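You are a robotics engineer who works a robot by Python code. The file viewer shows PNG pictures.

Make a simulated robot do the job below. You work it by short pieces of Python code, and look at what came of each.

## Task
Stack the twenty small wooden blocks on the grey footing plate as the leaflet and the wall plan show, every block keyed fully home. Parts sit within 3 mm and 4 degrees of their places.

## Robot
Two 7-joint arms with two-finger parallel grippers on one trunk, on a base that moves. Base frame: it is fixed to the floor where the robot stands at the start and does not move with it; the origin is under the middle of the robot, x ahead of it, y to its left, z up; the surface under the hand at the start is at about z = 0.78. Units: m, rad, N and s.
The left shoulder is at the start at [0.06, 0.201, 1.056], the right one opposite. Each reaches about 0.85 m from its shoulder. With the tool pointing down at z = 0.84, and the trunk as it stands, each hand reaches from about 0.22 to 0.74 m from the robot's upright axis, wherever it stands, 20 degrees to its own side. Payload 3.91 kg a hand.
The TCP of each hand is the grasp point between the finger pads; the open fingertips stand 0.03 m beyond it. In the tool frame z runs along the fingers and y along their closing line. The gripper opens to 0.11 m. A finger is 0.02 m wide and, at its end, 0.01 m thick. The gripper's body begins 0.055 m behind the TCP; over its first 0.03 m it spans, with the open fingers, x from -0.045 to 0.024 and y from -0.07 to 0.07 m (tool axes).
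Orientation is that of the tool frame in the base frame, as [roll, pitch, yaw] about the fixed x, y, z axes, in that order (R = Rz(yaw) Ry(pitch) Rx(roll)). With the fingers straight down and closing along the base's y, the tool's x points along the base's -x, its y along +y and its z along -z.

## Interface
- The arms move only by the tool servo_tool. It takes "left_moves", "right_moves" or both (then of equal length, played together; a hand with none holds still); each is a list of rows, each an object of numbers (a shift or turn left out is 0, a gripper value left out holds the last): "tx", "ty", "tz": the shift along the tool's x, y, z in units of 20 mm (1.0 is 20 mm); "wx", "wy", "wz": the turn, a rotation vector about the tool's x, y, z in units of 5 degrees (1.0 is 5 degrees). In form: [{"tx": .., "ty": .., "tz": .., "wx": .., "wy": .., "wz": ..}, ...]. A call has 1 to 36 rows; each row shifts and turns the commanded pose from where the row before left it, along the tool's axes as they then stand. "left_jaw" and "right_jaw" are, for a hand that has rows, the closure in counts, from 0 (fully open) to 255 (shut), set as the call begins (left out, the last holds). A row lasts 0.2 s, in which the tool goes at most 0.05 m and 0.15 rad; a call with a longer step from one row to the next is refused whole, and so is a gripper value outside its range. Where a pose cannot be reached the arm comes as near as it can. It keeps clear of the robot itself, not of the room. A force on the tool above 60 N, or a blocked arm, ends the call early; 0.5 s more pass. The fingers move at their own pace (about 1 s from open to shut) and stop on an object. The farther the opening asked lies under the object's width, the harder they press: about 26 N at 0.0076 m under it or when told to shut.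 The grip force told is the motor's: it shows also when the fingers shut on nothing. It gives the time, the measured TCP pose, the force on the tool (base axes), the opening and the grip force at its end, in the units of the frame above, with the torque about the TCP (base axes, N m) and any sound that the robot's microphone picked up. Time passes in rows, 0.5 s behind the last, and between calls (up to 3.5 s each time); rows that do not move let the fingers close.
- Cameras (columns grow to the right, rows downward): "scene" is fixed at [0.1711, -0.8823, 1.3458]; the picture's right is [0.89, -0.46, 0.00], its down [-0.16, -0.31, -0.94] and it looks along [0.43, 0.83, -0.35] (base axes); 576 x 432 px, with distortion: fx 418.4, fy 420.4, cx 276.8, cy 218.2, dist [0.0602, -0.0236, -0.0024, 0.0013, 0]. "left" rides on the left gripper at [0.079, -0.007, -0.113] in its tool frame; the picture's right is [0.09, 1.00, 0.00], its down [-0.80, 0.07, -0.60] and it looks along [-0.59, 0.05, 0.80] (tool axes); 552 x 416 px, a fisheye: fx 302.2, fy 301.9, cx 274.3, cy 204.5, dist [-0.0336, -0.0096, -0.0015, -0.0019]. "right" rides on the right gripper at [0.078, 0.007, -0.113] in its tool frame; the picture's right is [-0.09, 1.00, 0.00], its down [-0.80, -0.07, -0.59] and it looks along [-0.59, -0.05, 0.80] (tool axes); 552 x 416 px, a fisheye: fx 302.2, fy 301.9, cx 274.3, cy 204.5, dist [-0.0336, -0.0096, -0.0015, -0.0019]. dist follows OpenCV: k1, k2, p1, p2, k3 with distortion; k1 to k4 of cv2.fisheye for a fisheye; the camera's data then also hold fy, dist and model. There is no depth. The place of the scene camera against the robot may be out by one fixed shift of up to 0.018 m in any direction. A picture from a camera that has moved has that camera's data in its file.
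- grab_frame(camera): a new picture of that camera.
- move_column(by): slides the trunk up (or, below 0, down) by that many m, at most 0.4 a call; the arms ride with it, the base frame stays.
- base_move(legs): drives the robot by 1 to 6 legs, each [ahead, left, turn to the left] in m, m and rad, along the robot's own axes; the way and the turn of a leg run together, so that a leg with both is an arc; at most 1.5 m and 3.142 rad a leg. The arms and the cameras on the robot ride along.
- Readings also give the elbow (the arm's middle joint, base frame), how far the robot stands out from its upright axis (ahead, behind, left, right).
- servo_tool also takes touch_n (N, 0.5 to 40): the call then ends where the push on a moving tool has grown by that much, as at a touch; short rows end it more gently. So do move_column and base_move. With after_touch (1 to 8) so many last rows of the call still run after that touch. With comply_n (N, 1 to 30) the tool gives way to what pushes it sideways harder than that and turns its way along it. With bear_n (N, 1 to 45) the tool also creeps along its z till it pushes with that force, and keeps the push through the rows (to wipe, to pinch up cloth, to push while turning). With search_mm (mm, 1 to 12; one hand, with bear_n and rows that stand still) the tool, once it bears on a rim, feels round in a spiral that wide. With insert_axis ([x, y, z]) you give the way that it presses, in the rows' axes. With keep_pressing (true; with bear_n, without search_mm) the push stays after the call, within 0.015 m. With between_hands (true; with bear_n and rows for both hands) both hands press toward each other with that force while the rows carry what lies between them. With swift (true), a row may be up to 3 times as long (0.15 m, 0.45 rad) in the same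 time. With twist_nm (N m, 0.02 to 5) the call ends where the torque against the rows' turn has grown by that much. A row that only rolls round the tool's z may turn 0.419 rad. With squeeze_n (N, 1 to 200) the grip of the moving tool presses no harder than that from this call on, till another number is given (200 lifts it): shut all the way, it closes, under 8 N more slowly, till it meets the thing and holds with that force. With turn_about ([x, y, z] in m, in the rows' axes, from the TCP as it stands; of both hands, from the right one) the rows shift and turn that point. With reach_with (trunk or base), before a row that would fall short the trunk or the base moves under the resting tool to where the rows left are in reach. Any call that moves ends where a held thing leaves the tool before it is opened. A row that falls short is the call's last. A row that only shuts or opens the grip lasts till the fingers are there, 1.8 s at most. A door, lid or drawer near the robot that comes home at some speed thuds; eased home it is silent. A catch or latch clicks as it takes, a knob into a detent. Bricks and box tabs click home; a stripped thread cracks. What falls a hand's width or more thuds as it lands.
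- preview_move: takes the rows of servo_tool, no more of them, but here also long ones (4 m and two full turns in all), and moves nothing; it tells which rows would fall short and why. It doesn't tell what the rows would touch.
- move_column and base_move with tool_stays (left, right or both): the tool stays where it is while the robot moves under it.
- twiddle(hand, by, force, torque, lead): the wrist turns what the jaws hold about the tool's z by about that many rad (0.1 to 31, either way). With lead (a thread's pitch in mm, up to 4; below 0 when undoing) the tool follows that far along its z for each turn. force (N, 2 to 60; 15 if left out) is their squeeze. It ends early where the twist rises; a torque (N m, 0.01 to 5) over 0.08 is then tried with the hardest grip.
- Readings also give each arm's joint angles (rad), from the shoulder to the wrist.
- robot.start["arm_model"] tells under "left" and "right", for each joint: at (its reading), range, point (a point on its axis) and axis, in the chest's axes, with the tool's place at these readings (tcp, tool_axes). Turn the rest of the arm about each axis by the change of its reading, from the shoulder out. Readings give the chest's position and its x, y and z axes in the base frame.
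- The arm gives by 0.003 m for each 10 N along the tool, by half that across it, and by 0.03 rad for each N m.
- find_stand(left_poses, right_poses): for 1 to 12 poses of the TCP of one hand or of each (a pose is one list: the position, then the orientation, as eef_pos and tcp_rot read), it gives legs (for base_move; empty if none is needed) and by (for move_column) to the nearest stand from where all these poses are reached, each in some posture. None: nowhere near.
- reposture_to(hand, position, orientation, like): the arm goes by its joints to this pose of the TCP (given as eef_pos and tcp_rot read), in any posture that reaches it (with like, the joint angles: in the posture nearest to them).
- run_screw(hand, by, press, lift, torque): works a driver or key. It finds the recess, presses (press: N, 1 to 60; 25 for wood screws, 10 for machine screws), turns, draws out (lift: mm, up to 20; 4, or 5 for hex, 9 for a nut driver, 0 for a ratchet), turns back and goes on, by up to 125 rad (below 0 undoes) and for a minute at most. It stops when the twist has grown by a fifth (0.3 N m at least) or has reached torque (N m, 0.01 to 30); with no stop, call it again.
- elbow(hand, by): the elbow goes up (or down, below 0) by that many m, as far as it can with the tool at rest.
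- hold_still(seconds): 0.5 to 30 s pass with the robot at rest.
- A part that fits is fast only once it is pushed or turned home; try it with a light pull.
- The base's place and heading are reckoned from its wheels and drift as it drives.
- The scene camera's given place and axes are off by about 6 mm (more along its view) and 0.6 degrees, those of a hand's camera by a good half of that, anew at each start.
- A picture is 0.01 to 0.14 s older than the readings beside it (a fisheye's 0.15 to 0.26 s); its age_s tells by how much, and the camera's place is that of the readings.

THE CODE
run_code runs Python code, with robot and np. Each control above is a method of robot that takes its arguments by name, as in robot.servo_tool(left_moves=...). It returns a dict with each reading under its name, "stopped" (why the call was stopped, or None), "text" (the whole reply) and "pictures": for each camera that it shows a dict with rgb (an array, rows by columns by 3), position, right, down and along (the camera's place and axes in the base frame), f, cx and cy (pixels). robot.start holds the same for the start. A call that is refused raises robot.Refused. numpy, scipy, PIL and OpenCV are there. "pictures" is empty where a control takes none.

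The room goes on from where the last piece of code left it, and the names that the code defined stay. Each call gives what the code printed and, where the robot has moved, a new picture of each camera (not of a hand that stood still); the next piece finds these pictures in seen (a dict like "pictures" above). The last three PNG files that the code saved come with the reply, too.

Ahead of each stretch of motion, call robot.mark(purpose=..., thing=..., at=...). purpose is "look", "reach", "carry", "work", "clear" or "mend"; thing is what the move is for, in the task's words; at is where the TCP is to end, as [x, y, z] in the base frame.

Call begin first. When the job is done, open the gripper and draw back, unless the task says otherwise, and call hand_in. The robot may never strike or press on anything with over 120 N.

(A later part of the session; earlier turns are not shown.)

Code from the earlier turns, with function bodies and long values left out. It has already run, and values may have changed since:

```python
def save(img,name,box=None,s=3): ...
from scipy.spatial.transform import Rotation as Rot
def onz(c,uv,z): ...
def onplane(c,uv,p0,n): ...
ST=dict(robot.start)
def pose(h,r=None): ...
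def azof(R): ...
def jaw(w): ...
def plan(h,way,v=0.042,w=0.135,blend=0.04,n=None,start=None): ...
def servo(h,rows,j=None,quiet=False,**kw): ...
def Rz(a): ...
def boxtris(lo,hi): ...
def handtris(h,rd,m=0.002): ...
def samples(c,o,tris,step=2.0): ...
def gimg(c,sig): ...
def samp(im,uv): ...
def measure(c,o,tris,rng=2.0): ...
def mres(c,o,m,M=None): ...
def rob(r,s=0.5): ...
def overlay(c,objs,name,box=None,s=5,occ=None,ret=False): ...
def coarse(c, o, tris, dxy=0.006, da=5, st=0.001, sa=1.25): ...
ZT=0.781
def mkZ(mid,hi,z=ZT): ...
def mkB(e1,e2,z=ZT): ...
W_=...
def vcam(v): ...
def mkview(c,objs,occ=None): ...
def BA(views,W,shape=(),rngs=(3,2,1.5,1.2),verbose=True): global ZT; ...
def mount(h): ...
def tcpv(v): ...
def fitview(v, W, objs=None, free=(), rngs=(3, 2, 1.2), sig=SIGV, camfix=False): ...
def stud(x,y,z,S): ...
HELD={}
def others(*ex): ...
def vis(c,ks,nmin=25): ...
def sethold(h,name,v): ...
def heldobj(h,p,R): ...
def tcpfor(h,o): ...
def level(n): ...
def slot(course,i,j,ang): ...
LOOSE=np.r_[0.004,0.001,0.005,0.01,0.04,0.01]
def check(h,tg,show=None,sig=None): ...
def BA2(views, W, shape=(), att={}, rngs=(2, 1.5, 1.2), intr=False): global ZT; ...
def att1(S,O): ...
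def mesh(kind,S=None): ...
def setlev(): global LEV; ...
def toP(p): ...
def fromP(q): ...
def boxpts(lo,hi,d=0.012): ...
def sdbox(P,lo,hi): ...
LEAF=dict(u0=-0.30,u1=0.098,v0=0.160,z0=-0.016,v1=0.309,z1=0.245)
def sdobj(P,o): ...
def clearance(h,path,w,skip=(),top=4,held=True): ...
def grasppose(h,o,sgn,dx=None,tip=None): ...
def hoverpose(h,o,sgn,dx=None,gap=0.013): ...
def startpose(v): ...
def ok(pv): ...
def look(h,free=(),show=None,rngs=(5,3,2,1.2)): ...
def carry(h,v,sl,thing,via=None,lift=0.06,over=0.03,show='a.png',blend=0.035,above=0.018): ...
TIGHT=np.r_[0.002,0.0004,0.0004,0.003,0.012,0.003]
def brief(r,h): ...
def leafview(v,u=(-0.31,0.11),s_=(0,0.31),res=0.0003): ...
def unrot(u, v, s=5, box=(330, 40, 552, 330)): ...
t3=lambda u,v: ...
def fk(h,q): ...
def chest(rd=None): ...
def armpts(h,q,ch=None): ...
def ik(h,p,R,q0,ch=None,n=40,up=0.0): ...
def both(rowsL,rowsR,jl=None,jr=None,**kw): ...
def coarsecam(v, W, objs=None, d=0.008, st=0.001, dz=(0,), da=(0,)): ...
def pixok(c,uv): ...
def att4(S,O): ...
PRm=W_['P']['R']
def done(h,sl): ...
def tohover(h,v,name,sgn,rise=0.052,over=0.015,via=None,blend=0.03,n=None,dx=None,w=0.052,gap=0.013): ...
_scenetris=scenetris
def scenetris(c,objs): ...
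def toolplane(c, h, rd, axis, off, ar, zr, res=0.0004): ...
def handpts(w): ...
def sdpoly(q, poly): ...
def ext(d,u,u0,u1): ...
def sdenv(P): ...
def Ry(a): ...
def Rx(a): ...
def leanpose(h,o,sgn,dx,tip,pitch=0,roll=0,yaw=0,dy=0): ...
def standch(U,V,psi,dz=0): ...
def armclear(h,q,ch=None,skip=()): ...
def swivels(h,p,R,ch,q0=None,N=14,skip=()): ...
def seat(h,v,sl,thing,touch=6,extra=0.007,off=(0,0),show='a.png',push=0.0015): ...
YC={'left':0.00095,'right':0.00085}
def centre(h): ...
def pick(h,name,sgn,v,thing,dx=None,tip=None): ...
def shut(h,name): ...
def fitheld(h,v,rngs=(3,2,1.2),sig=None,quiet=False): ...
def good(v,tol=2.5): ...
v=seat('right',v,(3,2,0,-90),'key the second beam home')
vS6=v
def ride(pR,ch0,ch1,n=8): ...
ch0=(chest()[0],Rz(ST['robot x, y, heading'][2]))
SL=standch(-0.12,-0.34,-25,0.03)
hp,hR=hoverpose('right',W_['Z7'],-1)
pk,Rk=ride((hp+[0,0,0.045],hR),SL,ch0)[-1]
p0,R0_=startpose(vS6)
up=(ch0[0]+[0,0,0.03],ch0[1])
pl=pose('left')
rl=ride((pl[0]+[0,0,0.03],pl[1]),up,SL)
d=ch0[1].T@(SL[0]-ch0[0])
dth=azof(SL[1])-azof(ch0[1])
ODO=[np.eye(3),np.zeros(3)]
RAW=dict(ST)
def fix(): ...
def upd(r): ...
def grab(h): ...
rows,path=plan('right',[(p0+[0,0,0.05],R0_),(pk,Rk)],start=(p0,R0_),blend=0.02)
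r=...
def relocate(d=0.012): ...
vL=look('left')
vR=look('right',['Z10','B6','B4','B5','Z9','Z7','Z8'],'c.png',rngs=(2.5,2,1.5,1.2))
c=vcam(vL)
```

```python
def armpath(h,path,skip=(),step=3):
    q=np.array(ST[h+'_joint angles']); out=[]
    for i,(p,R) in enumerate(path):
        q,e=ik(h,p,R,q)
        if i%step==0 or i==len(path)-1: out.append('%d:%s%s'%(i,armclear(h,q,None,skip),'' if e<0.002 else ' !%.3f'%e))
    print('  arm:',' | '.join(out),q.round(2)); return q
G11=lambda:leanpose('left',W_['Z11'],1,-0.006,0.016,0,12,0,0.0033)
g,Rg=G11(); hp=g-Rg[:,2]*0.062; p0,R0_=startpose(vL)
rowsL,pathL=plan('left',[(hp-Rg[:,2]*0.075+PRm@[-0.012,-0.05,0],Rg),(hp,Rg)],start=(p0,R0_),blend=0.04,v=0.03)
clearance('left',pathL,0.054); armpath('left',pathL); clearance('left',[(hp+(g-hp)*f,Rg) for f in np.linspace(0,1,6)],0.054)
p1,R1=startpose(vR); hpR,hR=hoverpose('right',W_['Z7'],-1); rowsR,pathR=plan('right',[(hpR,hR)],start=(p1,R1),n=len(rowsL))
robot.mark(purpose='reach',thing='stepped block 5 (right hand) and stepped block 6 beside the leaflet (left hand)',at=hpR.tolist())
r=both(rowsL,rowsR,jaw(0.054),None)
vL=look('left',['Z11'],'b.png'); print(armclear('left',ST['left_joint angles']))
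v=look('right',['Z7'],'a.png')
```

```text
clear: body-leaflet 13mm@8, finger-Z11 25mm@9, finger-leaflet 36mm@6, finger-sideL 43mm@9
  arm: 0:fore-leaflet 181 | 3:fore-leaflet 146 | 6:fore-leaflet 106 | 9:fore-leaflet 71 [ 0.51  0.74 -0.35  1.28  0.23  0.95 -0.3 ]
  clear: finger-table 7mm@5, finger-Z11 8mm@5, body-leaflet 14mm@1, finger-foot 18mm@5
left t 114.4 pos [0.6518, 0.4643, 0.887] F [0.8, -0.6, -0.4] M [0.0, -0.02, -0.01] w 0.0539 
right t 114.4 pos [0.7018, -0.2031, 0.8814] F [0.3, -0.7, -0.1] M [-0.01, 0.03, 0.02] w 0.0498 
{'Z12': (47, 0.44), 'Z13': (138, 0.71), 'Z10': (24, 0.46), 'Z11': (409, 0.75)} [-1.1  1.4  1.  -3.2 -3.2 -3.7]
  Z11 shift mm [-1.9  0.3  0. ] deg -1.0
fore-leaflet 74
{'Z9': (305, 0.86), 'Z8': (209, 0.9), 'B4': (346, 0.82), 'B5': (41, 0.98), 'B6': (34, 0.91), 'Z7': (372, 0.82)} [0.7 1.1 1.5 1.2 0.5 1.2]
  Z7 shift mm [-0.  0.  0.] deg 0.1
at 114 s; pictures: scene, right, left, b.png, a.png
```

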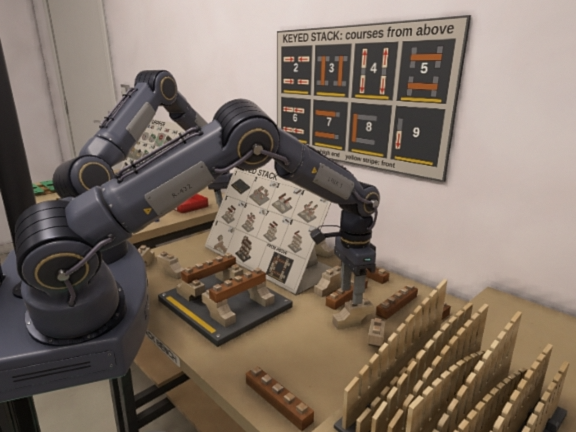

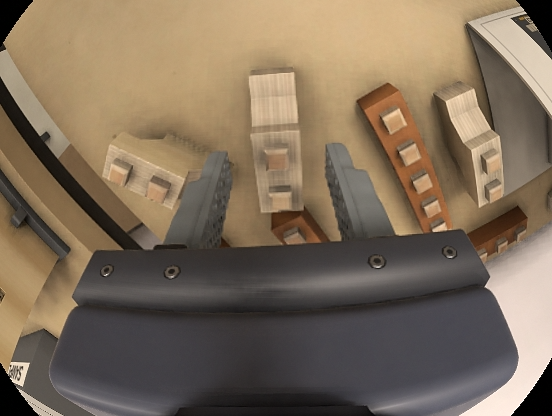

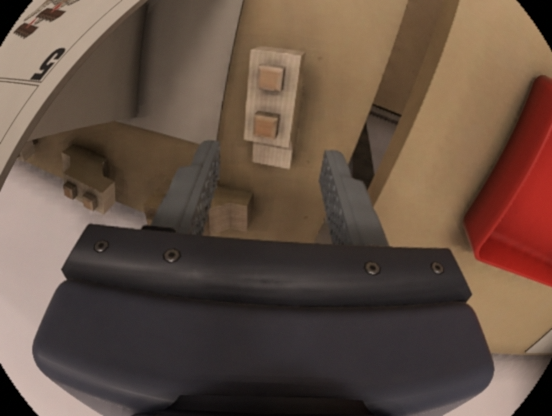

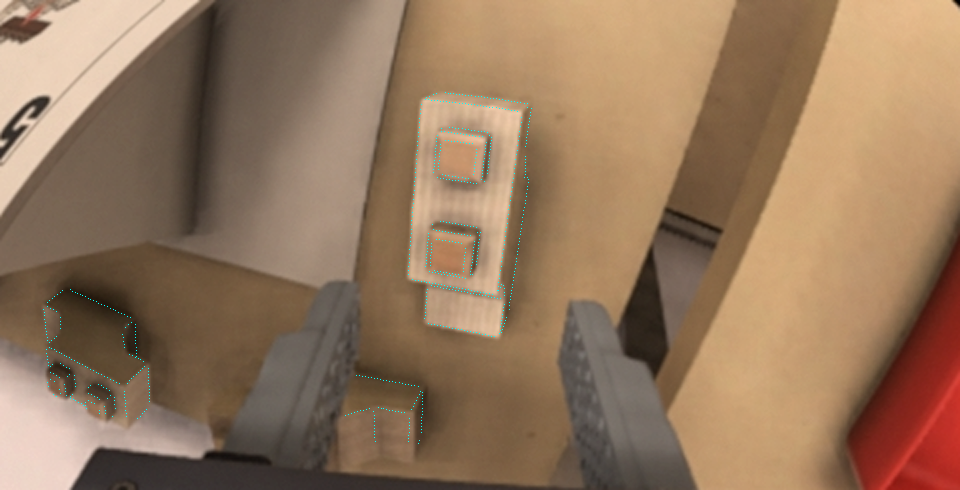

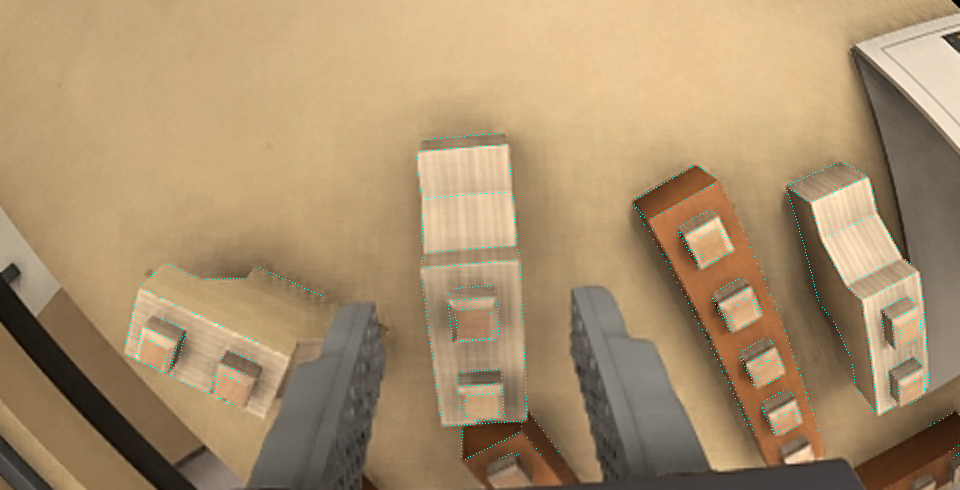

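```python
vL11=vL; c=vcam(vL11)
print('strut foot',toP(onz(c,(136,116),ZT+0.004)),toP(onz(c,(145,5),ZT+0.004)),'foot edge',toP(onz(c,(244,2),ZT+0.004)),toP(onz(c,(220,140),ZT+0.004)),'foot rear',toP(onz(c,(114,121),ZT+0.004)),toP(onz(c,(197,143),ZT+0.004)))
for uv in[(110,121),(40,136)]: print('strut edge',toP(onplane(c,uv,fromP([-0.243,0,0]),PRm[:,0])))
def scenetris(c,objs):
    Lf=LEAF; q=fromP([[Lf['u0'],Lf['v0'],Lf['z0']],[Lf['u1'],Lf['v0'],Lf['z0']],[Lf['u1'],Lf['v1'],Lf['z1']],[Lf['u0'],Lf['v1'],Lf['z1']]])
    g=np.array([fromP([[u,0.165,-0.012],[u,0.335,-0.012],[u,0.285,0.2]]) for u in(-0.243,0.015)])
    return np.concatenate([_scenetris(c,objs),q[[[0,1,2],[0,2,3]]],g])
v=pick('right','Z7',-1,v,'stepped block 5 (course 4, back right)')
if v: v=carry('right',v,(4,2,2,90),'stepped block 5 to course 4, back right',lift=0.125,over=0.022,blend=0.05,show='b.png')
if good(v): v=seat('right',v,(4,2,2,90),'key stepped block 5 home')
```

```text
strut foot [-0.244   0.3373 -0.0123] [-0.2431  0.2328 -0.0123] foot edge [-0.3281  0.2224 -0.0123] [-0.3308  0.338  -0.0123] foot rear [-0.2158  0.3489 -0.0123] [-0.3103  0.3473 -0.0123]
strut edge [-0.243   0.3271  0.025 ]
strut edge [-0.243   0.3042  0.1001]
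  clear: finger-Z7 9mm@2, finger-table 15mm@6, finger-Z8 21mm@6, finger-B4 23mm@6
right t 117.1 pos [0.7019, -0.2043, 0.8243] F [-0.3, -0.2, -0.3] M [0.0, 0.0, -0.03] w 0.0498 
right t 118.1 pos [0.7014, -0.2039, 0.8247] F [0.6, 0.0, 2.8] M [-0.01, -0.02, 0.0] w 0.0291 
{'Z9': (316, 0.83), 'Z8': (178, 0.8), 'B4': (251, 0.78), 'B6': (34, 0.83)} [0.5 1.9 1.7 0.2 0.7 1.5]
in hand [-8.1  0.8 44.6] quality 0.69
  clear: held-B2 9mm@9, finger-B2 24mm@9, held-Z6 32mm@9, held-Z8 33mm@0
right t 120.8 pos [0.5391, -0.0347, 0.9329] F [0.5, 0.3, 0.1] M [0.02, 0.03, -0.03] w 0.0291 
{'P': (68, 0.99), 'Z2': (42, 0.95), 'Z4': (155, 0.9), 'Z6': (141, 0.92), 'B1': (360, 0.78), 'B2': (146, 0.79), 'Z8': (136, 0.66), 'B4': (24, 0.96)} [ 0.0006  0.0018  0.0012 -0.0013 -0.0008  0.0019]
held shift mm [-0.12  0.01  0.03] deg [-0.04 -0.23  0.06] fit 270 0.69
ERR mm [-0.58  1.18 16.82] deg [ 0.21 -0.18  0.12] in hand [-8.2  0.8 44.7]
right t 123.8 pos [0.5377, -0.0365, 0.9164] F [1.0, 0.2, 5.1] M [-0.02, 0.09, 0.0] w 0.0291 
   | a touch in row 11; it went on from row 12
{'P': (37, 1.0), 'Z2': (25, 0.6), 'Z4': (167, 0.85), 'Z6': (129, 0.93), 'B1': (353, 0.87), 'B2': (160, 0.73), 'Z8': (130, 0.68)} [ 0.0004  0.0017  0.0026 -0.0004 -0.0022  0.0011]
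held shift mm [-0.04 -0.    0.03] deg [-0.03 -0.11  0.04] fit 266 0.67
ERR mm [0.44 0.21 0.6 ] deg [ 0.23 -0.37  0.06] in hand [-8.3  0.8 44.7]
at 124 s; pictures: scene, right, b.png, a.png
```

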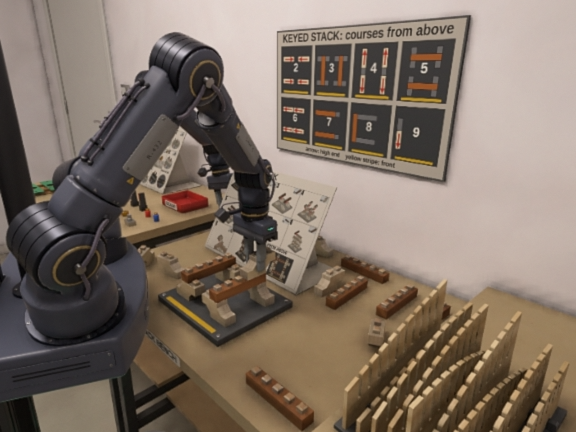

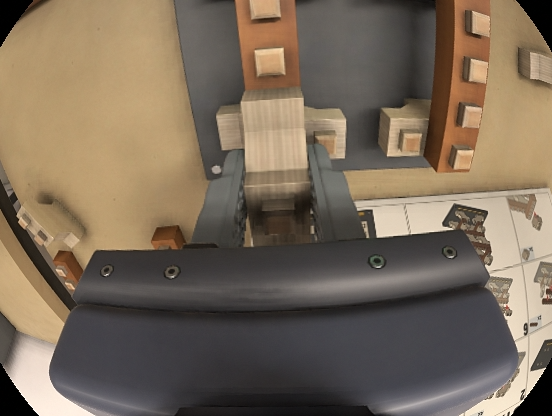

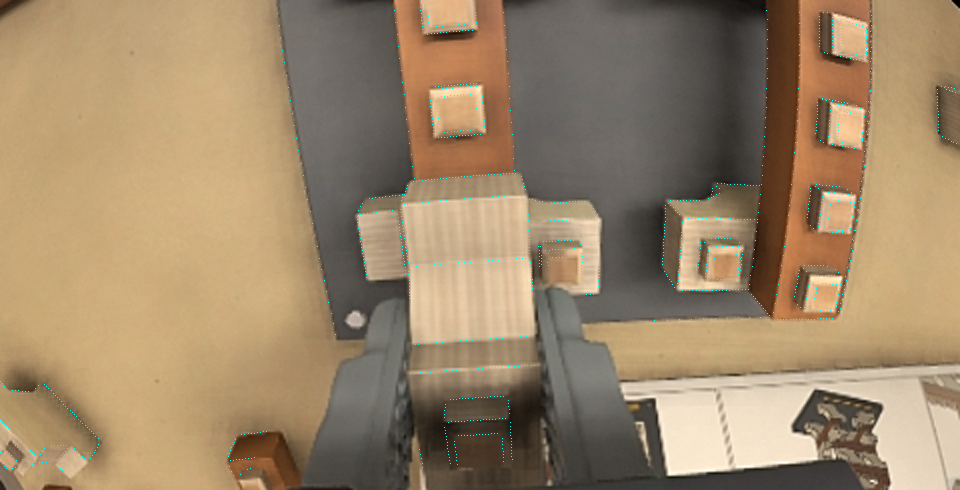

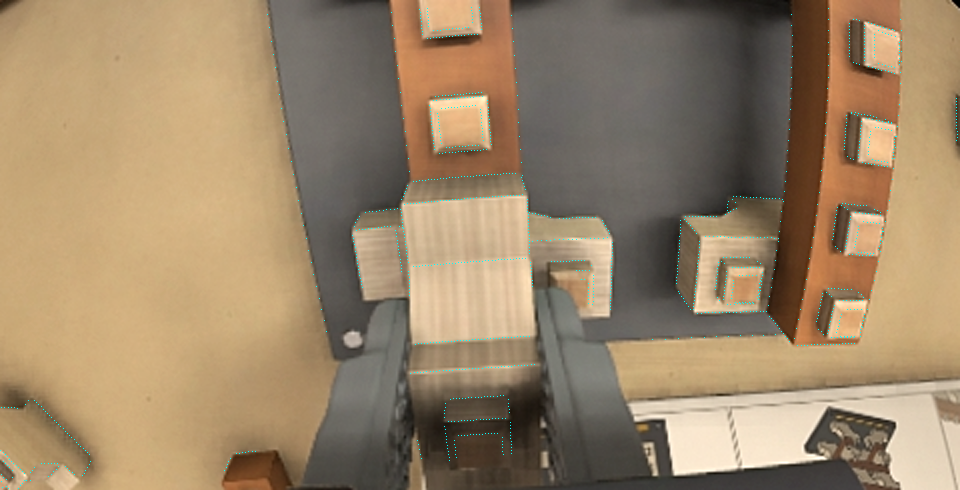

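```python
vS7=v; done('right',(4,2,2,90))
rowsR,hpR=tohover('right',vS7,'Z8',1,rise=0.056,over=0.05,blend=0.025,w=0.05)
robot.mark(purpose='reach',thing='stepped block 6 (course 4, front right)',at=hpR.tolist())
v=None
if ok(robot.preview_move(right_moves=rowsR)):
    r=servo('right',[{},{}]+rowsR,jaw(0.05)); b=W_['Z8']['p'].copy(); v=look('right',['Z8'],'c.png')
    if np.linalg.norm(W_['Z8']['p']-b)<0.002:
        v=pick('right','Z8',1,v,'stepped block 6 (course 4, front right)')
        if v: v=carry('right',v,(4,2,-2,-90),'stepped block 6 to course 4, front right',lift=0.115,over=0.022,blend=0.05,show='b.png')
        if good(v): v=seat('right',v,(4,2,-2,-90),'key stepped block 6 home')
```

```text
clear: finger-Z7 7mm@2, finger-Z8 22mm@11, finger-B2 24mm@0, finger-Z6 40mm@0
right t 128.0 pos [0.7135, -0.2863, 0.8809] F [0.3, 0.5, -1.2] M [0.0, 0.0, -0.03] w 0.0501 
{'P': (73, 0.78), 'Z6': (44, 0.72), 'B5': (26, 0.81), 'Z8': (353, 0.78)} [-0.5  2.  -1.1 -2.2 -2.1  3.1]
  Z8 shift mm [-0.5  0.3  0. ] deg -0.1
  clear: finger-Z8 10mm@3, finger-table 15mm@7, finger-B7 39mm@7, body-Z8 42mm@7
right t 130.9 pos [0.7156, -0.282, 0.8254] F [-1.0, 0.0, 0.0] M [-0.01, -0.01, -0.01] w 0.0501 
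right t 131.9 pos [0.717, -0.2814, 0.8247] F [-0.1, 0.1, 0.1] M [-0.01, -0.02, -0.01] w 0.0289 
{'P': (29, 0.62), 'B7': (44, 0.91)} [-0.7  1.6 -0.2 -2.4 -1.3 -4.3]
in hand [ 7.6  0.8 44.7] quality 0.79
  clear: held-B2 9mm@12, held-Z7 19mm@9, finger-B2 24mm@12, held-Z5 32mm@12
right t 135.1 pos [0.4424, -0.06, 0.9326] F [0.1, -1.4, -0.6] M [0.03, 0.01, 0.0] w 0.0289 
{'P': (230, 0.74), 'Z1': (207, 0.82), 'Z2': (120, 0.89), 'Z4': (28, 0.93), 'Z5': (138, 0.85), 'B1': (310, 0.92), 'B3': (167, 0.88)} [ 0.001   0.0025  0.0004 -0.0034 -0.0008  0.0014]
held shift mm [ 0.02 -0.07 -0.04] deg [0.01 0.03 0.  ] fit 438 0.81
ERR mm [-2.79  2.71 18.5 ] deg [ 0.09 -0.28  0.11] in hand [ 7.6  0.7 44.7]
at 135 s; pictures: scene, right, c.png, b.png
```

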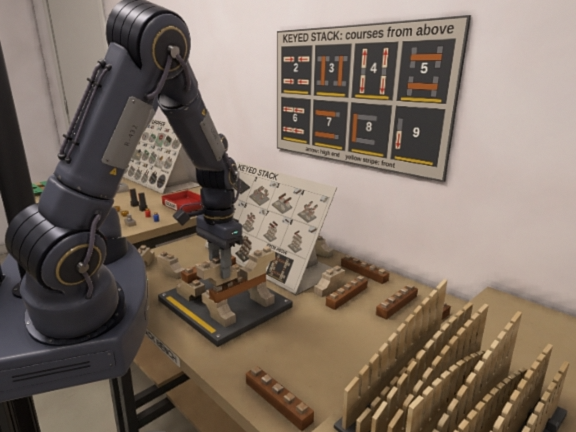

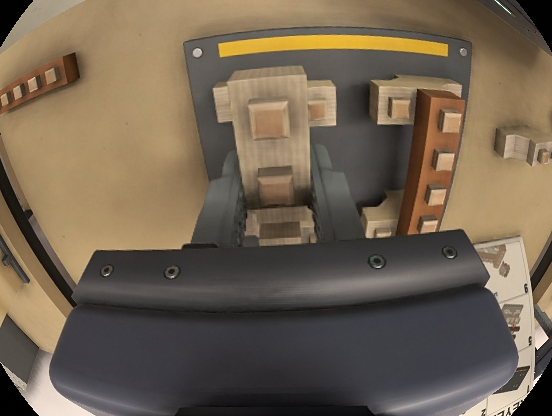

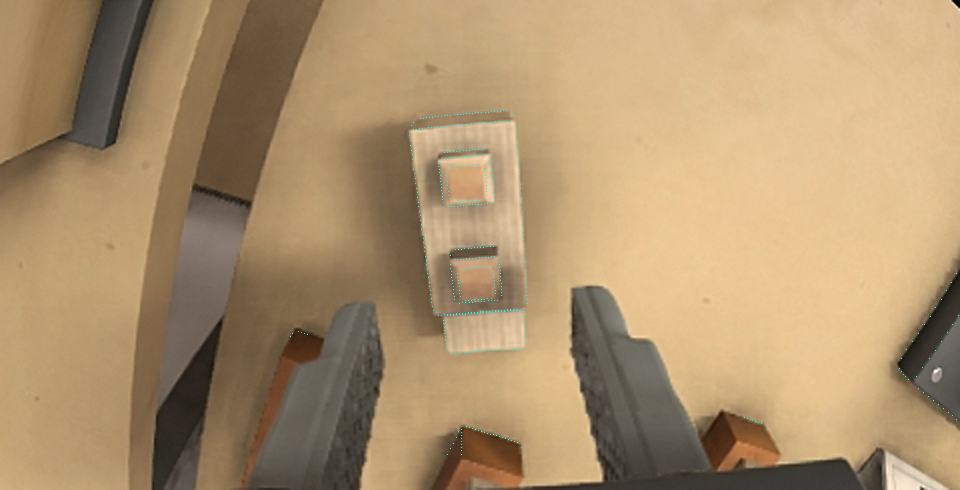

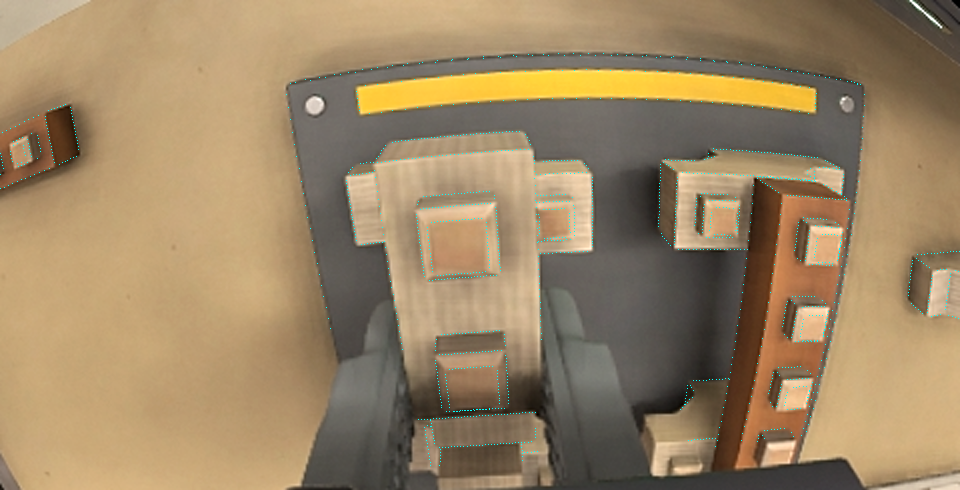

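```python
def good(v,tol=4.5): return v is not None and v['q']>=0.63 and np.hypot(*v['err'][:2])<tol and np.abs(v['rerr']).max()<1.5 and 13<v['err'][2]<24
v=seat('right',v,(4,2,-2,-90),'key stepped block 6 home')
```

```text
right t 137.3 pos [0.4388, -0.0639, 0.9233] F [0.2, 1.5, 2.7] M [0.17, -0.1, 0.07] w 0.0289 
   | a touch in row 6; it went on from row 12
{'P': (203, 0.84), 'Z1': (215, 0.81), 'Z2': (112, 0.94), 'Z5': (153, 0.84), 'B1': (273, 0.89), 'B3': (157, 0.86)} [ 0.0003  0.0023  0.0017 -0.0031 -0.0007  0.001 ]
held shift mm [-0.04 -0.03  0.01] deg [ 0.   -0.03  0.02] fit 450 0.81
ERR mm [1.55 0.85 9.18] deg [-0.36  0.36 -0.33] in hand [ 7.5  0.7 44.7]
at 137 s; pictures: scene, right, a.png
```

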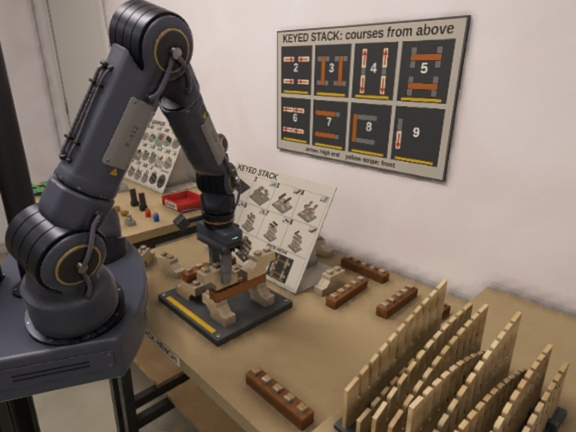

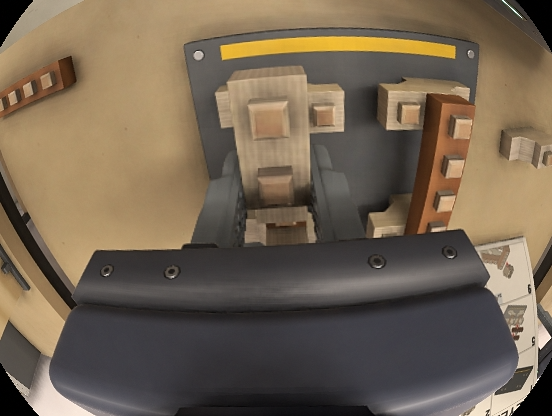

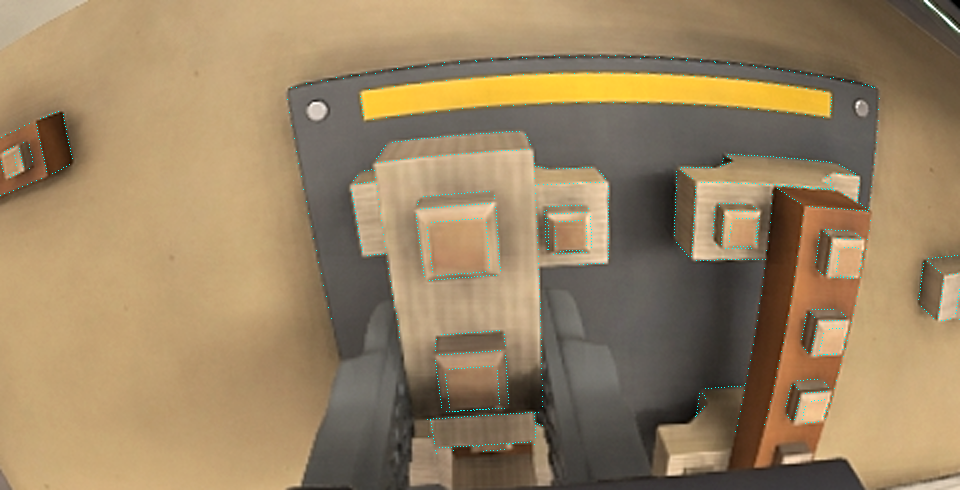

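```python
v=seat('right',v,(4,2,-2,-90),'key stepped block 6 home')
```

```text
right t 139.2 pos [0.4387, -0.0654, 0.9149] F [-0.9, -0.4, 3.1] M [0.03, -0.11, -0.06] w 0.0289 
   | a touch in row 5; it went on from row 8
{'P': (205, 0.88), 'Z1': (225, 0.8), 'Z2': (106, 0.98), 'Z5': (162, 0.64), 'B1': (261, 0.9), 'B2': (24, 0.55), 'B3': (161, 0.89)} [ 0.0005  0.0026  0.0011 -0.0025  0.0004  0.0011]
held shift mm [-0.09  0.    0.03] deg [ 0.02 -0.22  0.03] fit 430 0.83
ERR mm [ 0.73 -1.04  0.45] deg [-0.01  0.15  0.27] in hand [ 7.5  0.7 44.7]
at 139 s; pictures: scene, right, a.png
```

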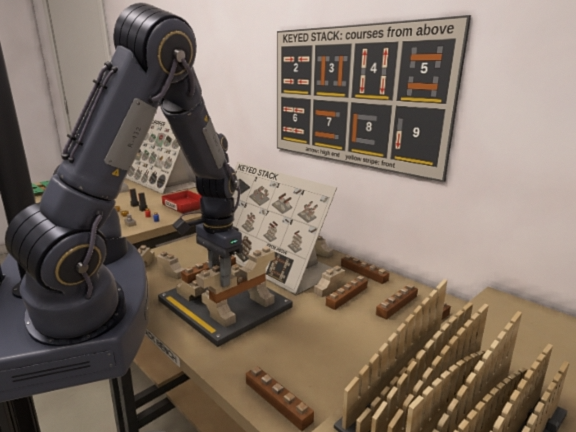

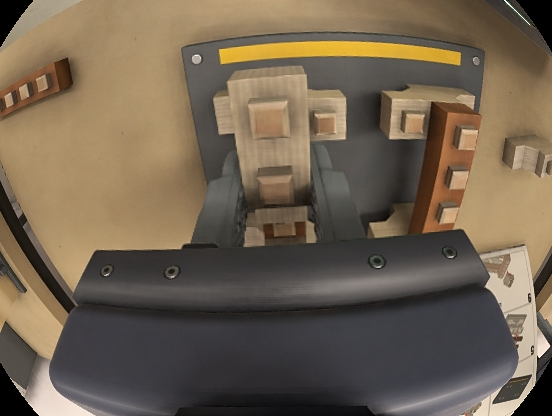

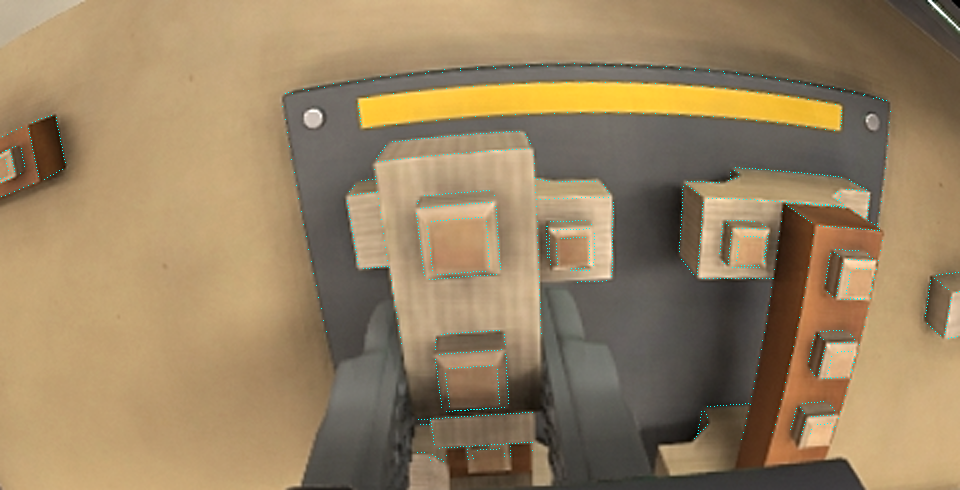

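```python
vS8=v; done('right',(4,2,-2,-90))
rowsR,hpR=tohover('right',vS8,'B3',1,rise=0.058,over=0.07,blend=0.02,w=0.05)
robot.mark(purpose='reach',thing='third beam (course 5)',at=hpR.tolist())
if ok(robot.preview_move(right_moves=rowsR)):
    r=servo('right',[{},{}]+rowsR,jaw(0.05)); vB3=look('right',['B3'])
    vL=look('left',['Z11'])
    g,Rg=G11(); g=g-Rg[:,1]*YC['left']; p0,R0_=startpose(vL)
    rows,path=plan('left',[(g-Rg[:,2]*0.05,Rg),(g,Rg)],v=0.012,start=(p0,R0_),blend=0.008); cl=clearance('left',path,0.054)
    robot.mark(purpose='reach',thing='stepped block 7 beside the leaflet (course 4, front left)',at=g.tolist())
    r=servo('left',rows,touch_n=6)
    if not r['stopped']:
        vG=look('left',['Z11'],'b.png')
        r=servo('left',[{}],255); c=grab('left'); save(c,'a.png',(120,0,430,250),4)
```

```text
clear: finger-Z8 7mm@3, finger-B3 22mm@16, finger-B2 24mm@0, finger-Z5 40mm@0
right t 144.3 pos [0.4409, -0.3406, 0.859] F [-0.9, -0.6, 0.0] M [0.02, -0.01, -0.03] w 0.0503 
{'Z9': (36, 0.89), 'B4': (97, 0.91), 'B6': (31, 0.87), 'B3': (493, 0.58)} [-0.7  0.3 -0.9  0.4 -2.2  0.5]
  B3 shift mm [-1.4 -1.   0. ] deg 1.1
{'Z12': (51, 0.22), 'Z13': (155, 0.75), 'Z11': (404, 0.73)} [-1.2  1.9  0.7 -3.3 -2.3 -3.1]
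  Z11 shift mm [ 0.6 -0.8  0. ] deg 0.1
  clear: finger-table 7mm@7, finger-Z11 7mm@7, body-leaflet 13mm@3, finger-foot 18mm@7
left t 148.2 pos [0.6535, 0.4513, 0.8239] F [0.5, -0.6, 0.1] M [0.04, 0.0, -0.02] w 0.0539 
{'Z13': (51, 0.59), 'Z11': (521, 0.78)} [-0.4  1.8 -1.1 -1.1 -1.  -2.2]
  Z11 shift mm [-1.7  0.8  0. ] deg -0.0
left t 149.5 pos [0.6546, 0.4513, 0.8253] F [-0.7, -0.6, 1.0] M [0.04, -0.04, 0.05] w 0.0293
at 150 s; pictures: scene, right, left, b.png, a.png
```

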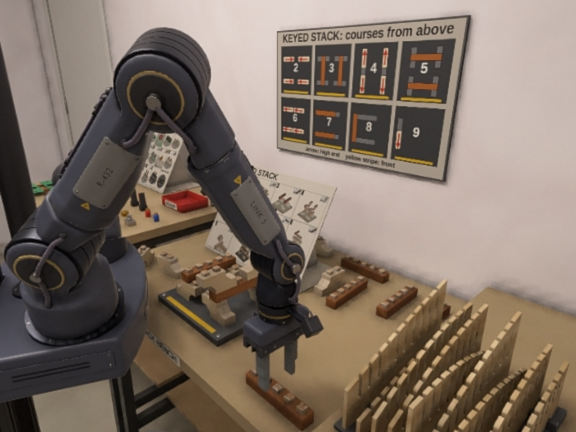

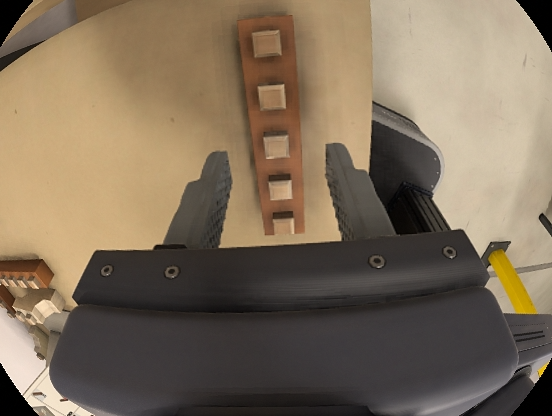

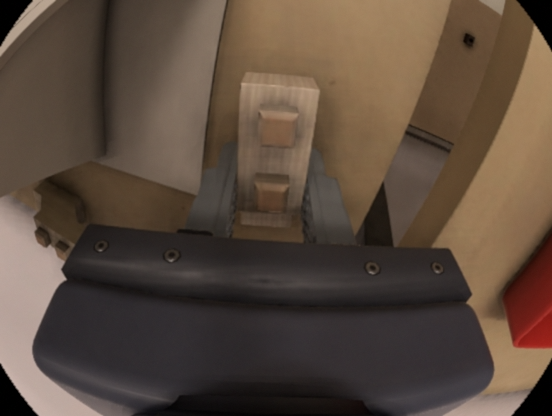

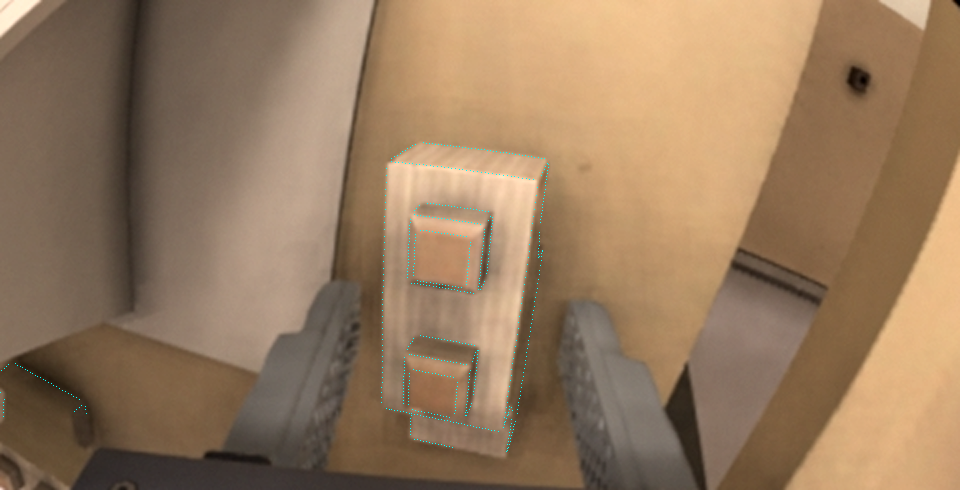

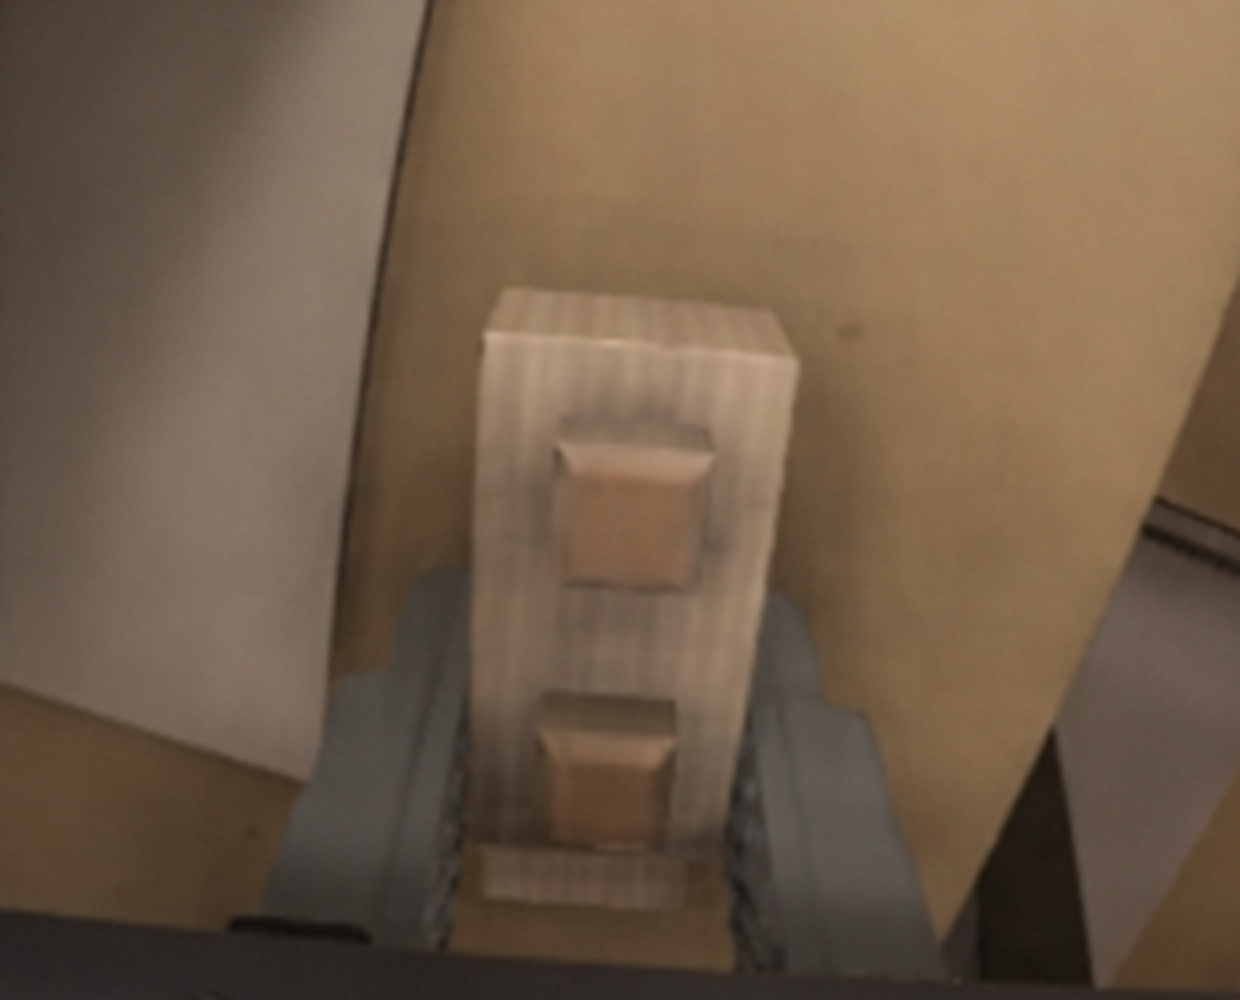

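```python
def inhand(h,name,c,hp0,hR0,span=(0.003,0.003),sig=LOOSE):
    v=mkview(c,vis(c,others(name)),list(W_)); HELD[h]=(name,hp0,hR0); W_[name]=heldobj(h,*pose(h))
    if v['objs']: print(fitview(v,W_,rngs=(5,3,2,1.2)),(v['e']*1000).round(1))
    best=None
    for dx_ in(0,-span[0],span[0]):
        for dz_ in(0,-span[1],span[1]):
            HELD[h]=(name,hp0+[dx_,0,dz_],hR0); centre(h); fitheld(h,v,rngs=(3,2),sig=np.r_[0.003,0.0004,0.003,0.003,0.03,0.003],quiet=True); q=fitheld(h,v,rngs=(1.5,1.2),sig=np.r_[0.003,0.0004,0.003,0.003,0.03,0.003],quiet=True)
            if best is None or q>best[0]+0.005: best=(q,HELD[h])
    HELD[h]=best[1]; W_[name]=heldobj(h,*tcpv(v)); v['q']=best[0]
    print('in hand',(HELD[h][1]*1000).round(1),np.degrees(Rot.from_matrix(HELD[h][2]@hR0.T).as_rotvec()).round(2),'quality',best[0]); return v
v=inhand('left','Z11',c,np.array([0.006,0.001,0.0415]),np.diag([1.,-1,-1]))
overlay(vcam(v),list(W_.values()),'b.png',box=(120,0,430,250),s=3)
def via11(p0,R0_,hov,gR):
    a=p0-R0_[:,2]*0.055; return [(a,R0_),(a+PRm@[-0.015,-0.13,0.055],R0_),(fromP([-0.2,-0.02,0.165]),gR),(hov+[0,0,0.028],gR)]
if v['q']>0.65:
    v=carry('left',v,(4,-2,-2,-90),'stepped block 7 to course 4, front left',via=via11,blend=[0.025,0.05,0.05,0.02])
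```

```text
{'Z13': (59, 0.48)} [ 0.1  1.1  0.1 -2.1  0.4 -2.1]
in hand [ 6.   0.7 41.6] [ 0.02 -0.48 -0.15] quality 0.73
  clear: held-B1 9mm@16, body-leaflet 14mm@1, finger-B1 21mm@16, held-Z1 32mm@16
left t 154.1 pos [0.407, 0.0508, 0.9298] F [0.5, -0.6, -0.2] M [0.01, 0.01, -0.04] w 0.0293 
{'P': (108, 0.35), 'Z1': (109, 0.38), 'Z2': (224, 0.78), 'Z3': (127, 0.72), 'Z5': (113, 0.44), 'B2': (97, 0.58), 'Z8': (270, 0.5)} [-0.0021  0.0015  0.0006 -0.0055 -0.0019  0.0049]
held shift mm [ 0.16  0.03 -0.09] deg [ 0.04  0.18 -0.02] fit 419 0.83
ERR mm [ 2.44  1.79 16.57] deg [-0.28 -0.19 -0.47] in hand [ 6.2  0.8 41.5]
at 154 s; pictures: scene, left, b.png, a.png
```

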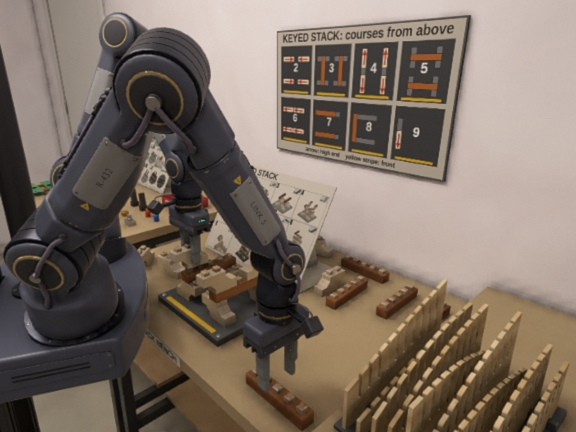

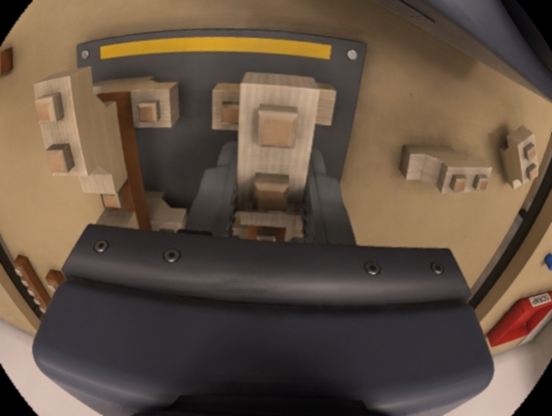

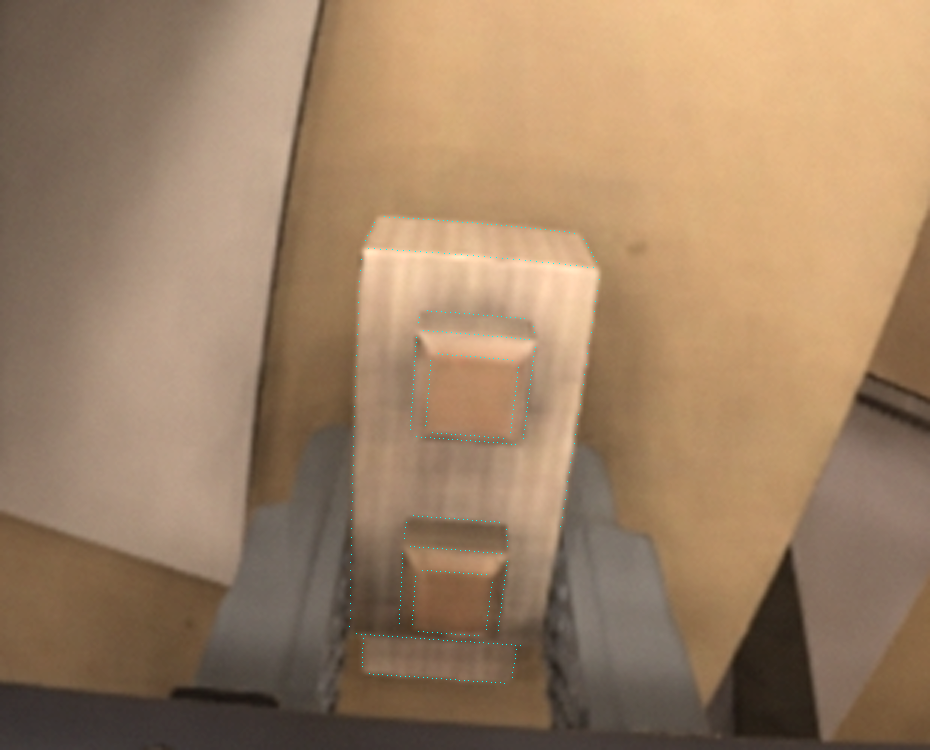

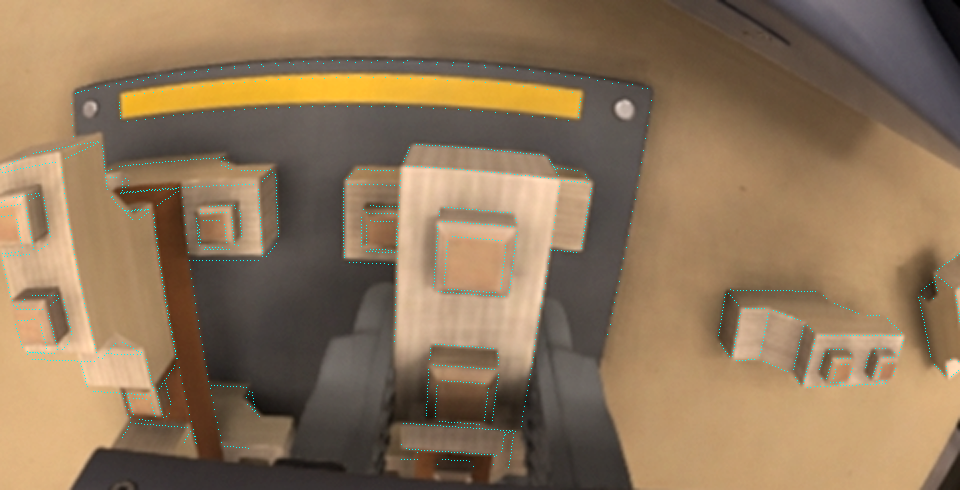

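```python
def score(q):
    n=np.array([a[0]/max(a[1],1e-3) for a in q.values()]); return float(sum(a[0]*a[1] for a in q.values())/max(sum(a[0] for a in q.values()),1))
SIG2=np.r_[[0.0015]*3,[0.003]*3]
def fitcam(v,objs=None):
    best=None
    for mode in range(4):
        v['e']=np.zeros(6)
        if mode: coarsecam(v,W_,objs,d=0.005,st=0.00125,dz=((0,),(-0.002,),(0.002,))[mode-1])
        q=fitview(v,W_,objs,rngs=(5,3,2,1.2) if mode==0 else (2.5,1.8,1.2),sig=SIG2); s_=score(q)
        if best is None or s_>best[0]: best=(s_,v['e'].copy(),q)
        if s_>0.78: break
    v['e']=best[1]; v['qc']=best[0]; print('cam fit %.2f'%best[0],{k:a[1] for k,a in best[2].items()},(v['e']*1000).round(1)); return best[0]
def report(h,v,tg):
    n=HELD[h][0]; v['err']=W_['P']['R'].T@(W_[n]['p']-tg['p'])*1000; v['rerr']=np.degrees(Rot.from_matrix(tg['R'].T@W_[n]['R']).as_rotvec())
    print('ERR mm',v['err'].round(2),'deg',v['rerr'].round(2),'in hand',(HELD[h][1]*1000).round(1))
def check(h,tg,show=None,sig=None):
    c=grab(h); n=HELD[h][0]; W_[n]=heldobj(h,*pose(h))
    v=mkview(c,vis(c,others()),list(W_)); fitcam(v)
    fitheld(h,v,sig=LOOSE if sig is None else sig); report(h,v,tg)
    if show: overlay(vcam(v),list(W_.values()),show,box=(40,0,520,245))
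    return v
def look(h,free=(),show=None,rngs=(3,2,1.2)):
    c=grab(h); v=mkview(c,vis(c,others(*free)),list(W_)); b={k:dict(W_[k]) for k in free}
    fitcam(v,v['objs']+list(free))
    if free:
        q=fitview(v,W_,free=free,rngs=rngs,sig=SIG2); v['qf']=min(q[k][1] if k in q else 0 for k in free)
        if v['qf']<0.65:
            for k in free: W_[k],sc=coarse(vcam(v),W_[k],scenetris(vcam(v),list(W_.values())),dxy=0.004,da=2.5,sa=0.5)
            q=fitview(v,W_,free=free,rngs=(1.8,1.2),sig=SIG2); v['qf']=min(q[k][1] if k in q else 0 for k in free)
    for k in free: print(' ',k,'fit',q.get(k),'shift mm',((W_[k]['p']-b[k]['p'])*1000).round(1),'deg',round(np.degrees(azof(b[k]['R'].T@W_[k]['R'])),1))
    if show: overlay(vcam(v),list(W_.values()),show,box=(40,0,520,245))
    return v
def good(v,tol=4.5): return v is not None and v['q']>=0.63 and v['qc']>=0.68 and np.hypot(*v['err'][:2])<tol and np.abs(v['rerr']).max()<1.5 and 13<v['err'][2]<24
v=check('left',slot(4,-2,-2,-90),'b.png',TIGHT)
if good(v): v=seat('left',v,(4,-2,-2,-90),'key stepped block 7 home')
```

```text
cam fit 0.79 {'P': 0.75, 'Z1': 0.58, 'Z2': 0.84, 'Z3': 0.74, 'Z5': 0.8, 'B2': 0.85, 'Z8': 0.85} [-2.5  3.5  1.8 -1.9  0.9 -0. ]
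held shift mm [ 0.03 -0.06 -0.06] deg [0.04 0.03 0.02] fit 421 0.83
ERR mm [ 2.4   3.51 16.57] deg [-0.19 -0.42 -0.17] in hand [ 6.2  0.7 41.4]
left t 157.0 pos [0.4004, 0.051, 0.9136] F [0.8, -0.8, 4.0] M [-0.01, -0.06, 0.0] w 0.0293 
   | a touch in row 10; it went on from row 12
cam fit 0.79 {'P': 0.8, 'Z1': 0.59, 'Z2': 0.87, 'Z3': 0.72, 'Z5': 0.78, 'B2': 0.9, 'Z8': 0.82} [-1.8  4.9  2.2  1.4  2.6  1.4]
held shift mm [ 0.2  -0.01  0.09] deg [ 0.05  0.24 -0.03] fit 383 0.83
ERR mm [-0.6  -0.73  0.05] deg [ 0.11 -0.31 -0.12] in hand [ 6.4  0.7 41.5]
at 157 s; pictures: scene, left, b.png, a.png
```

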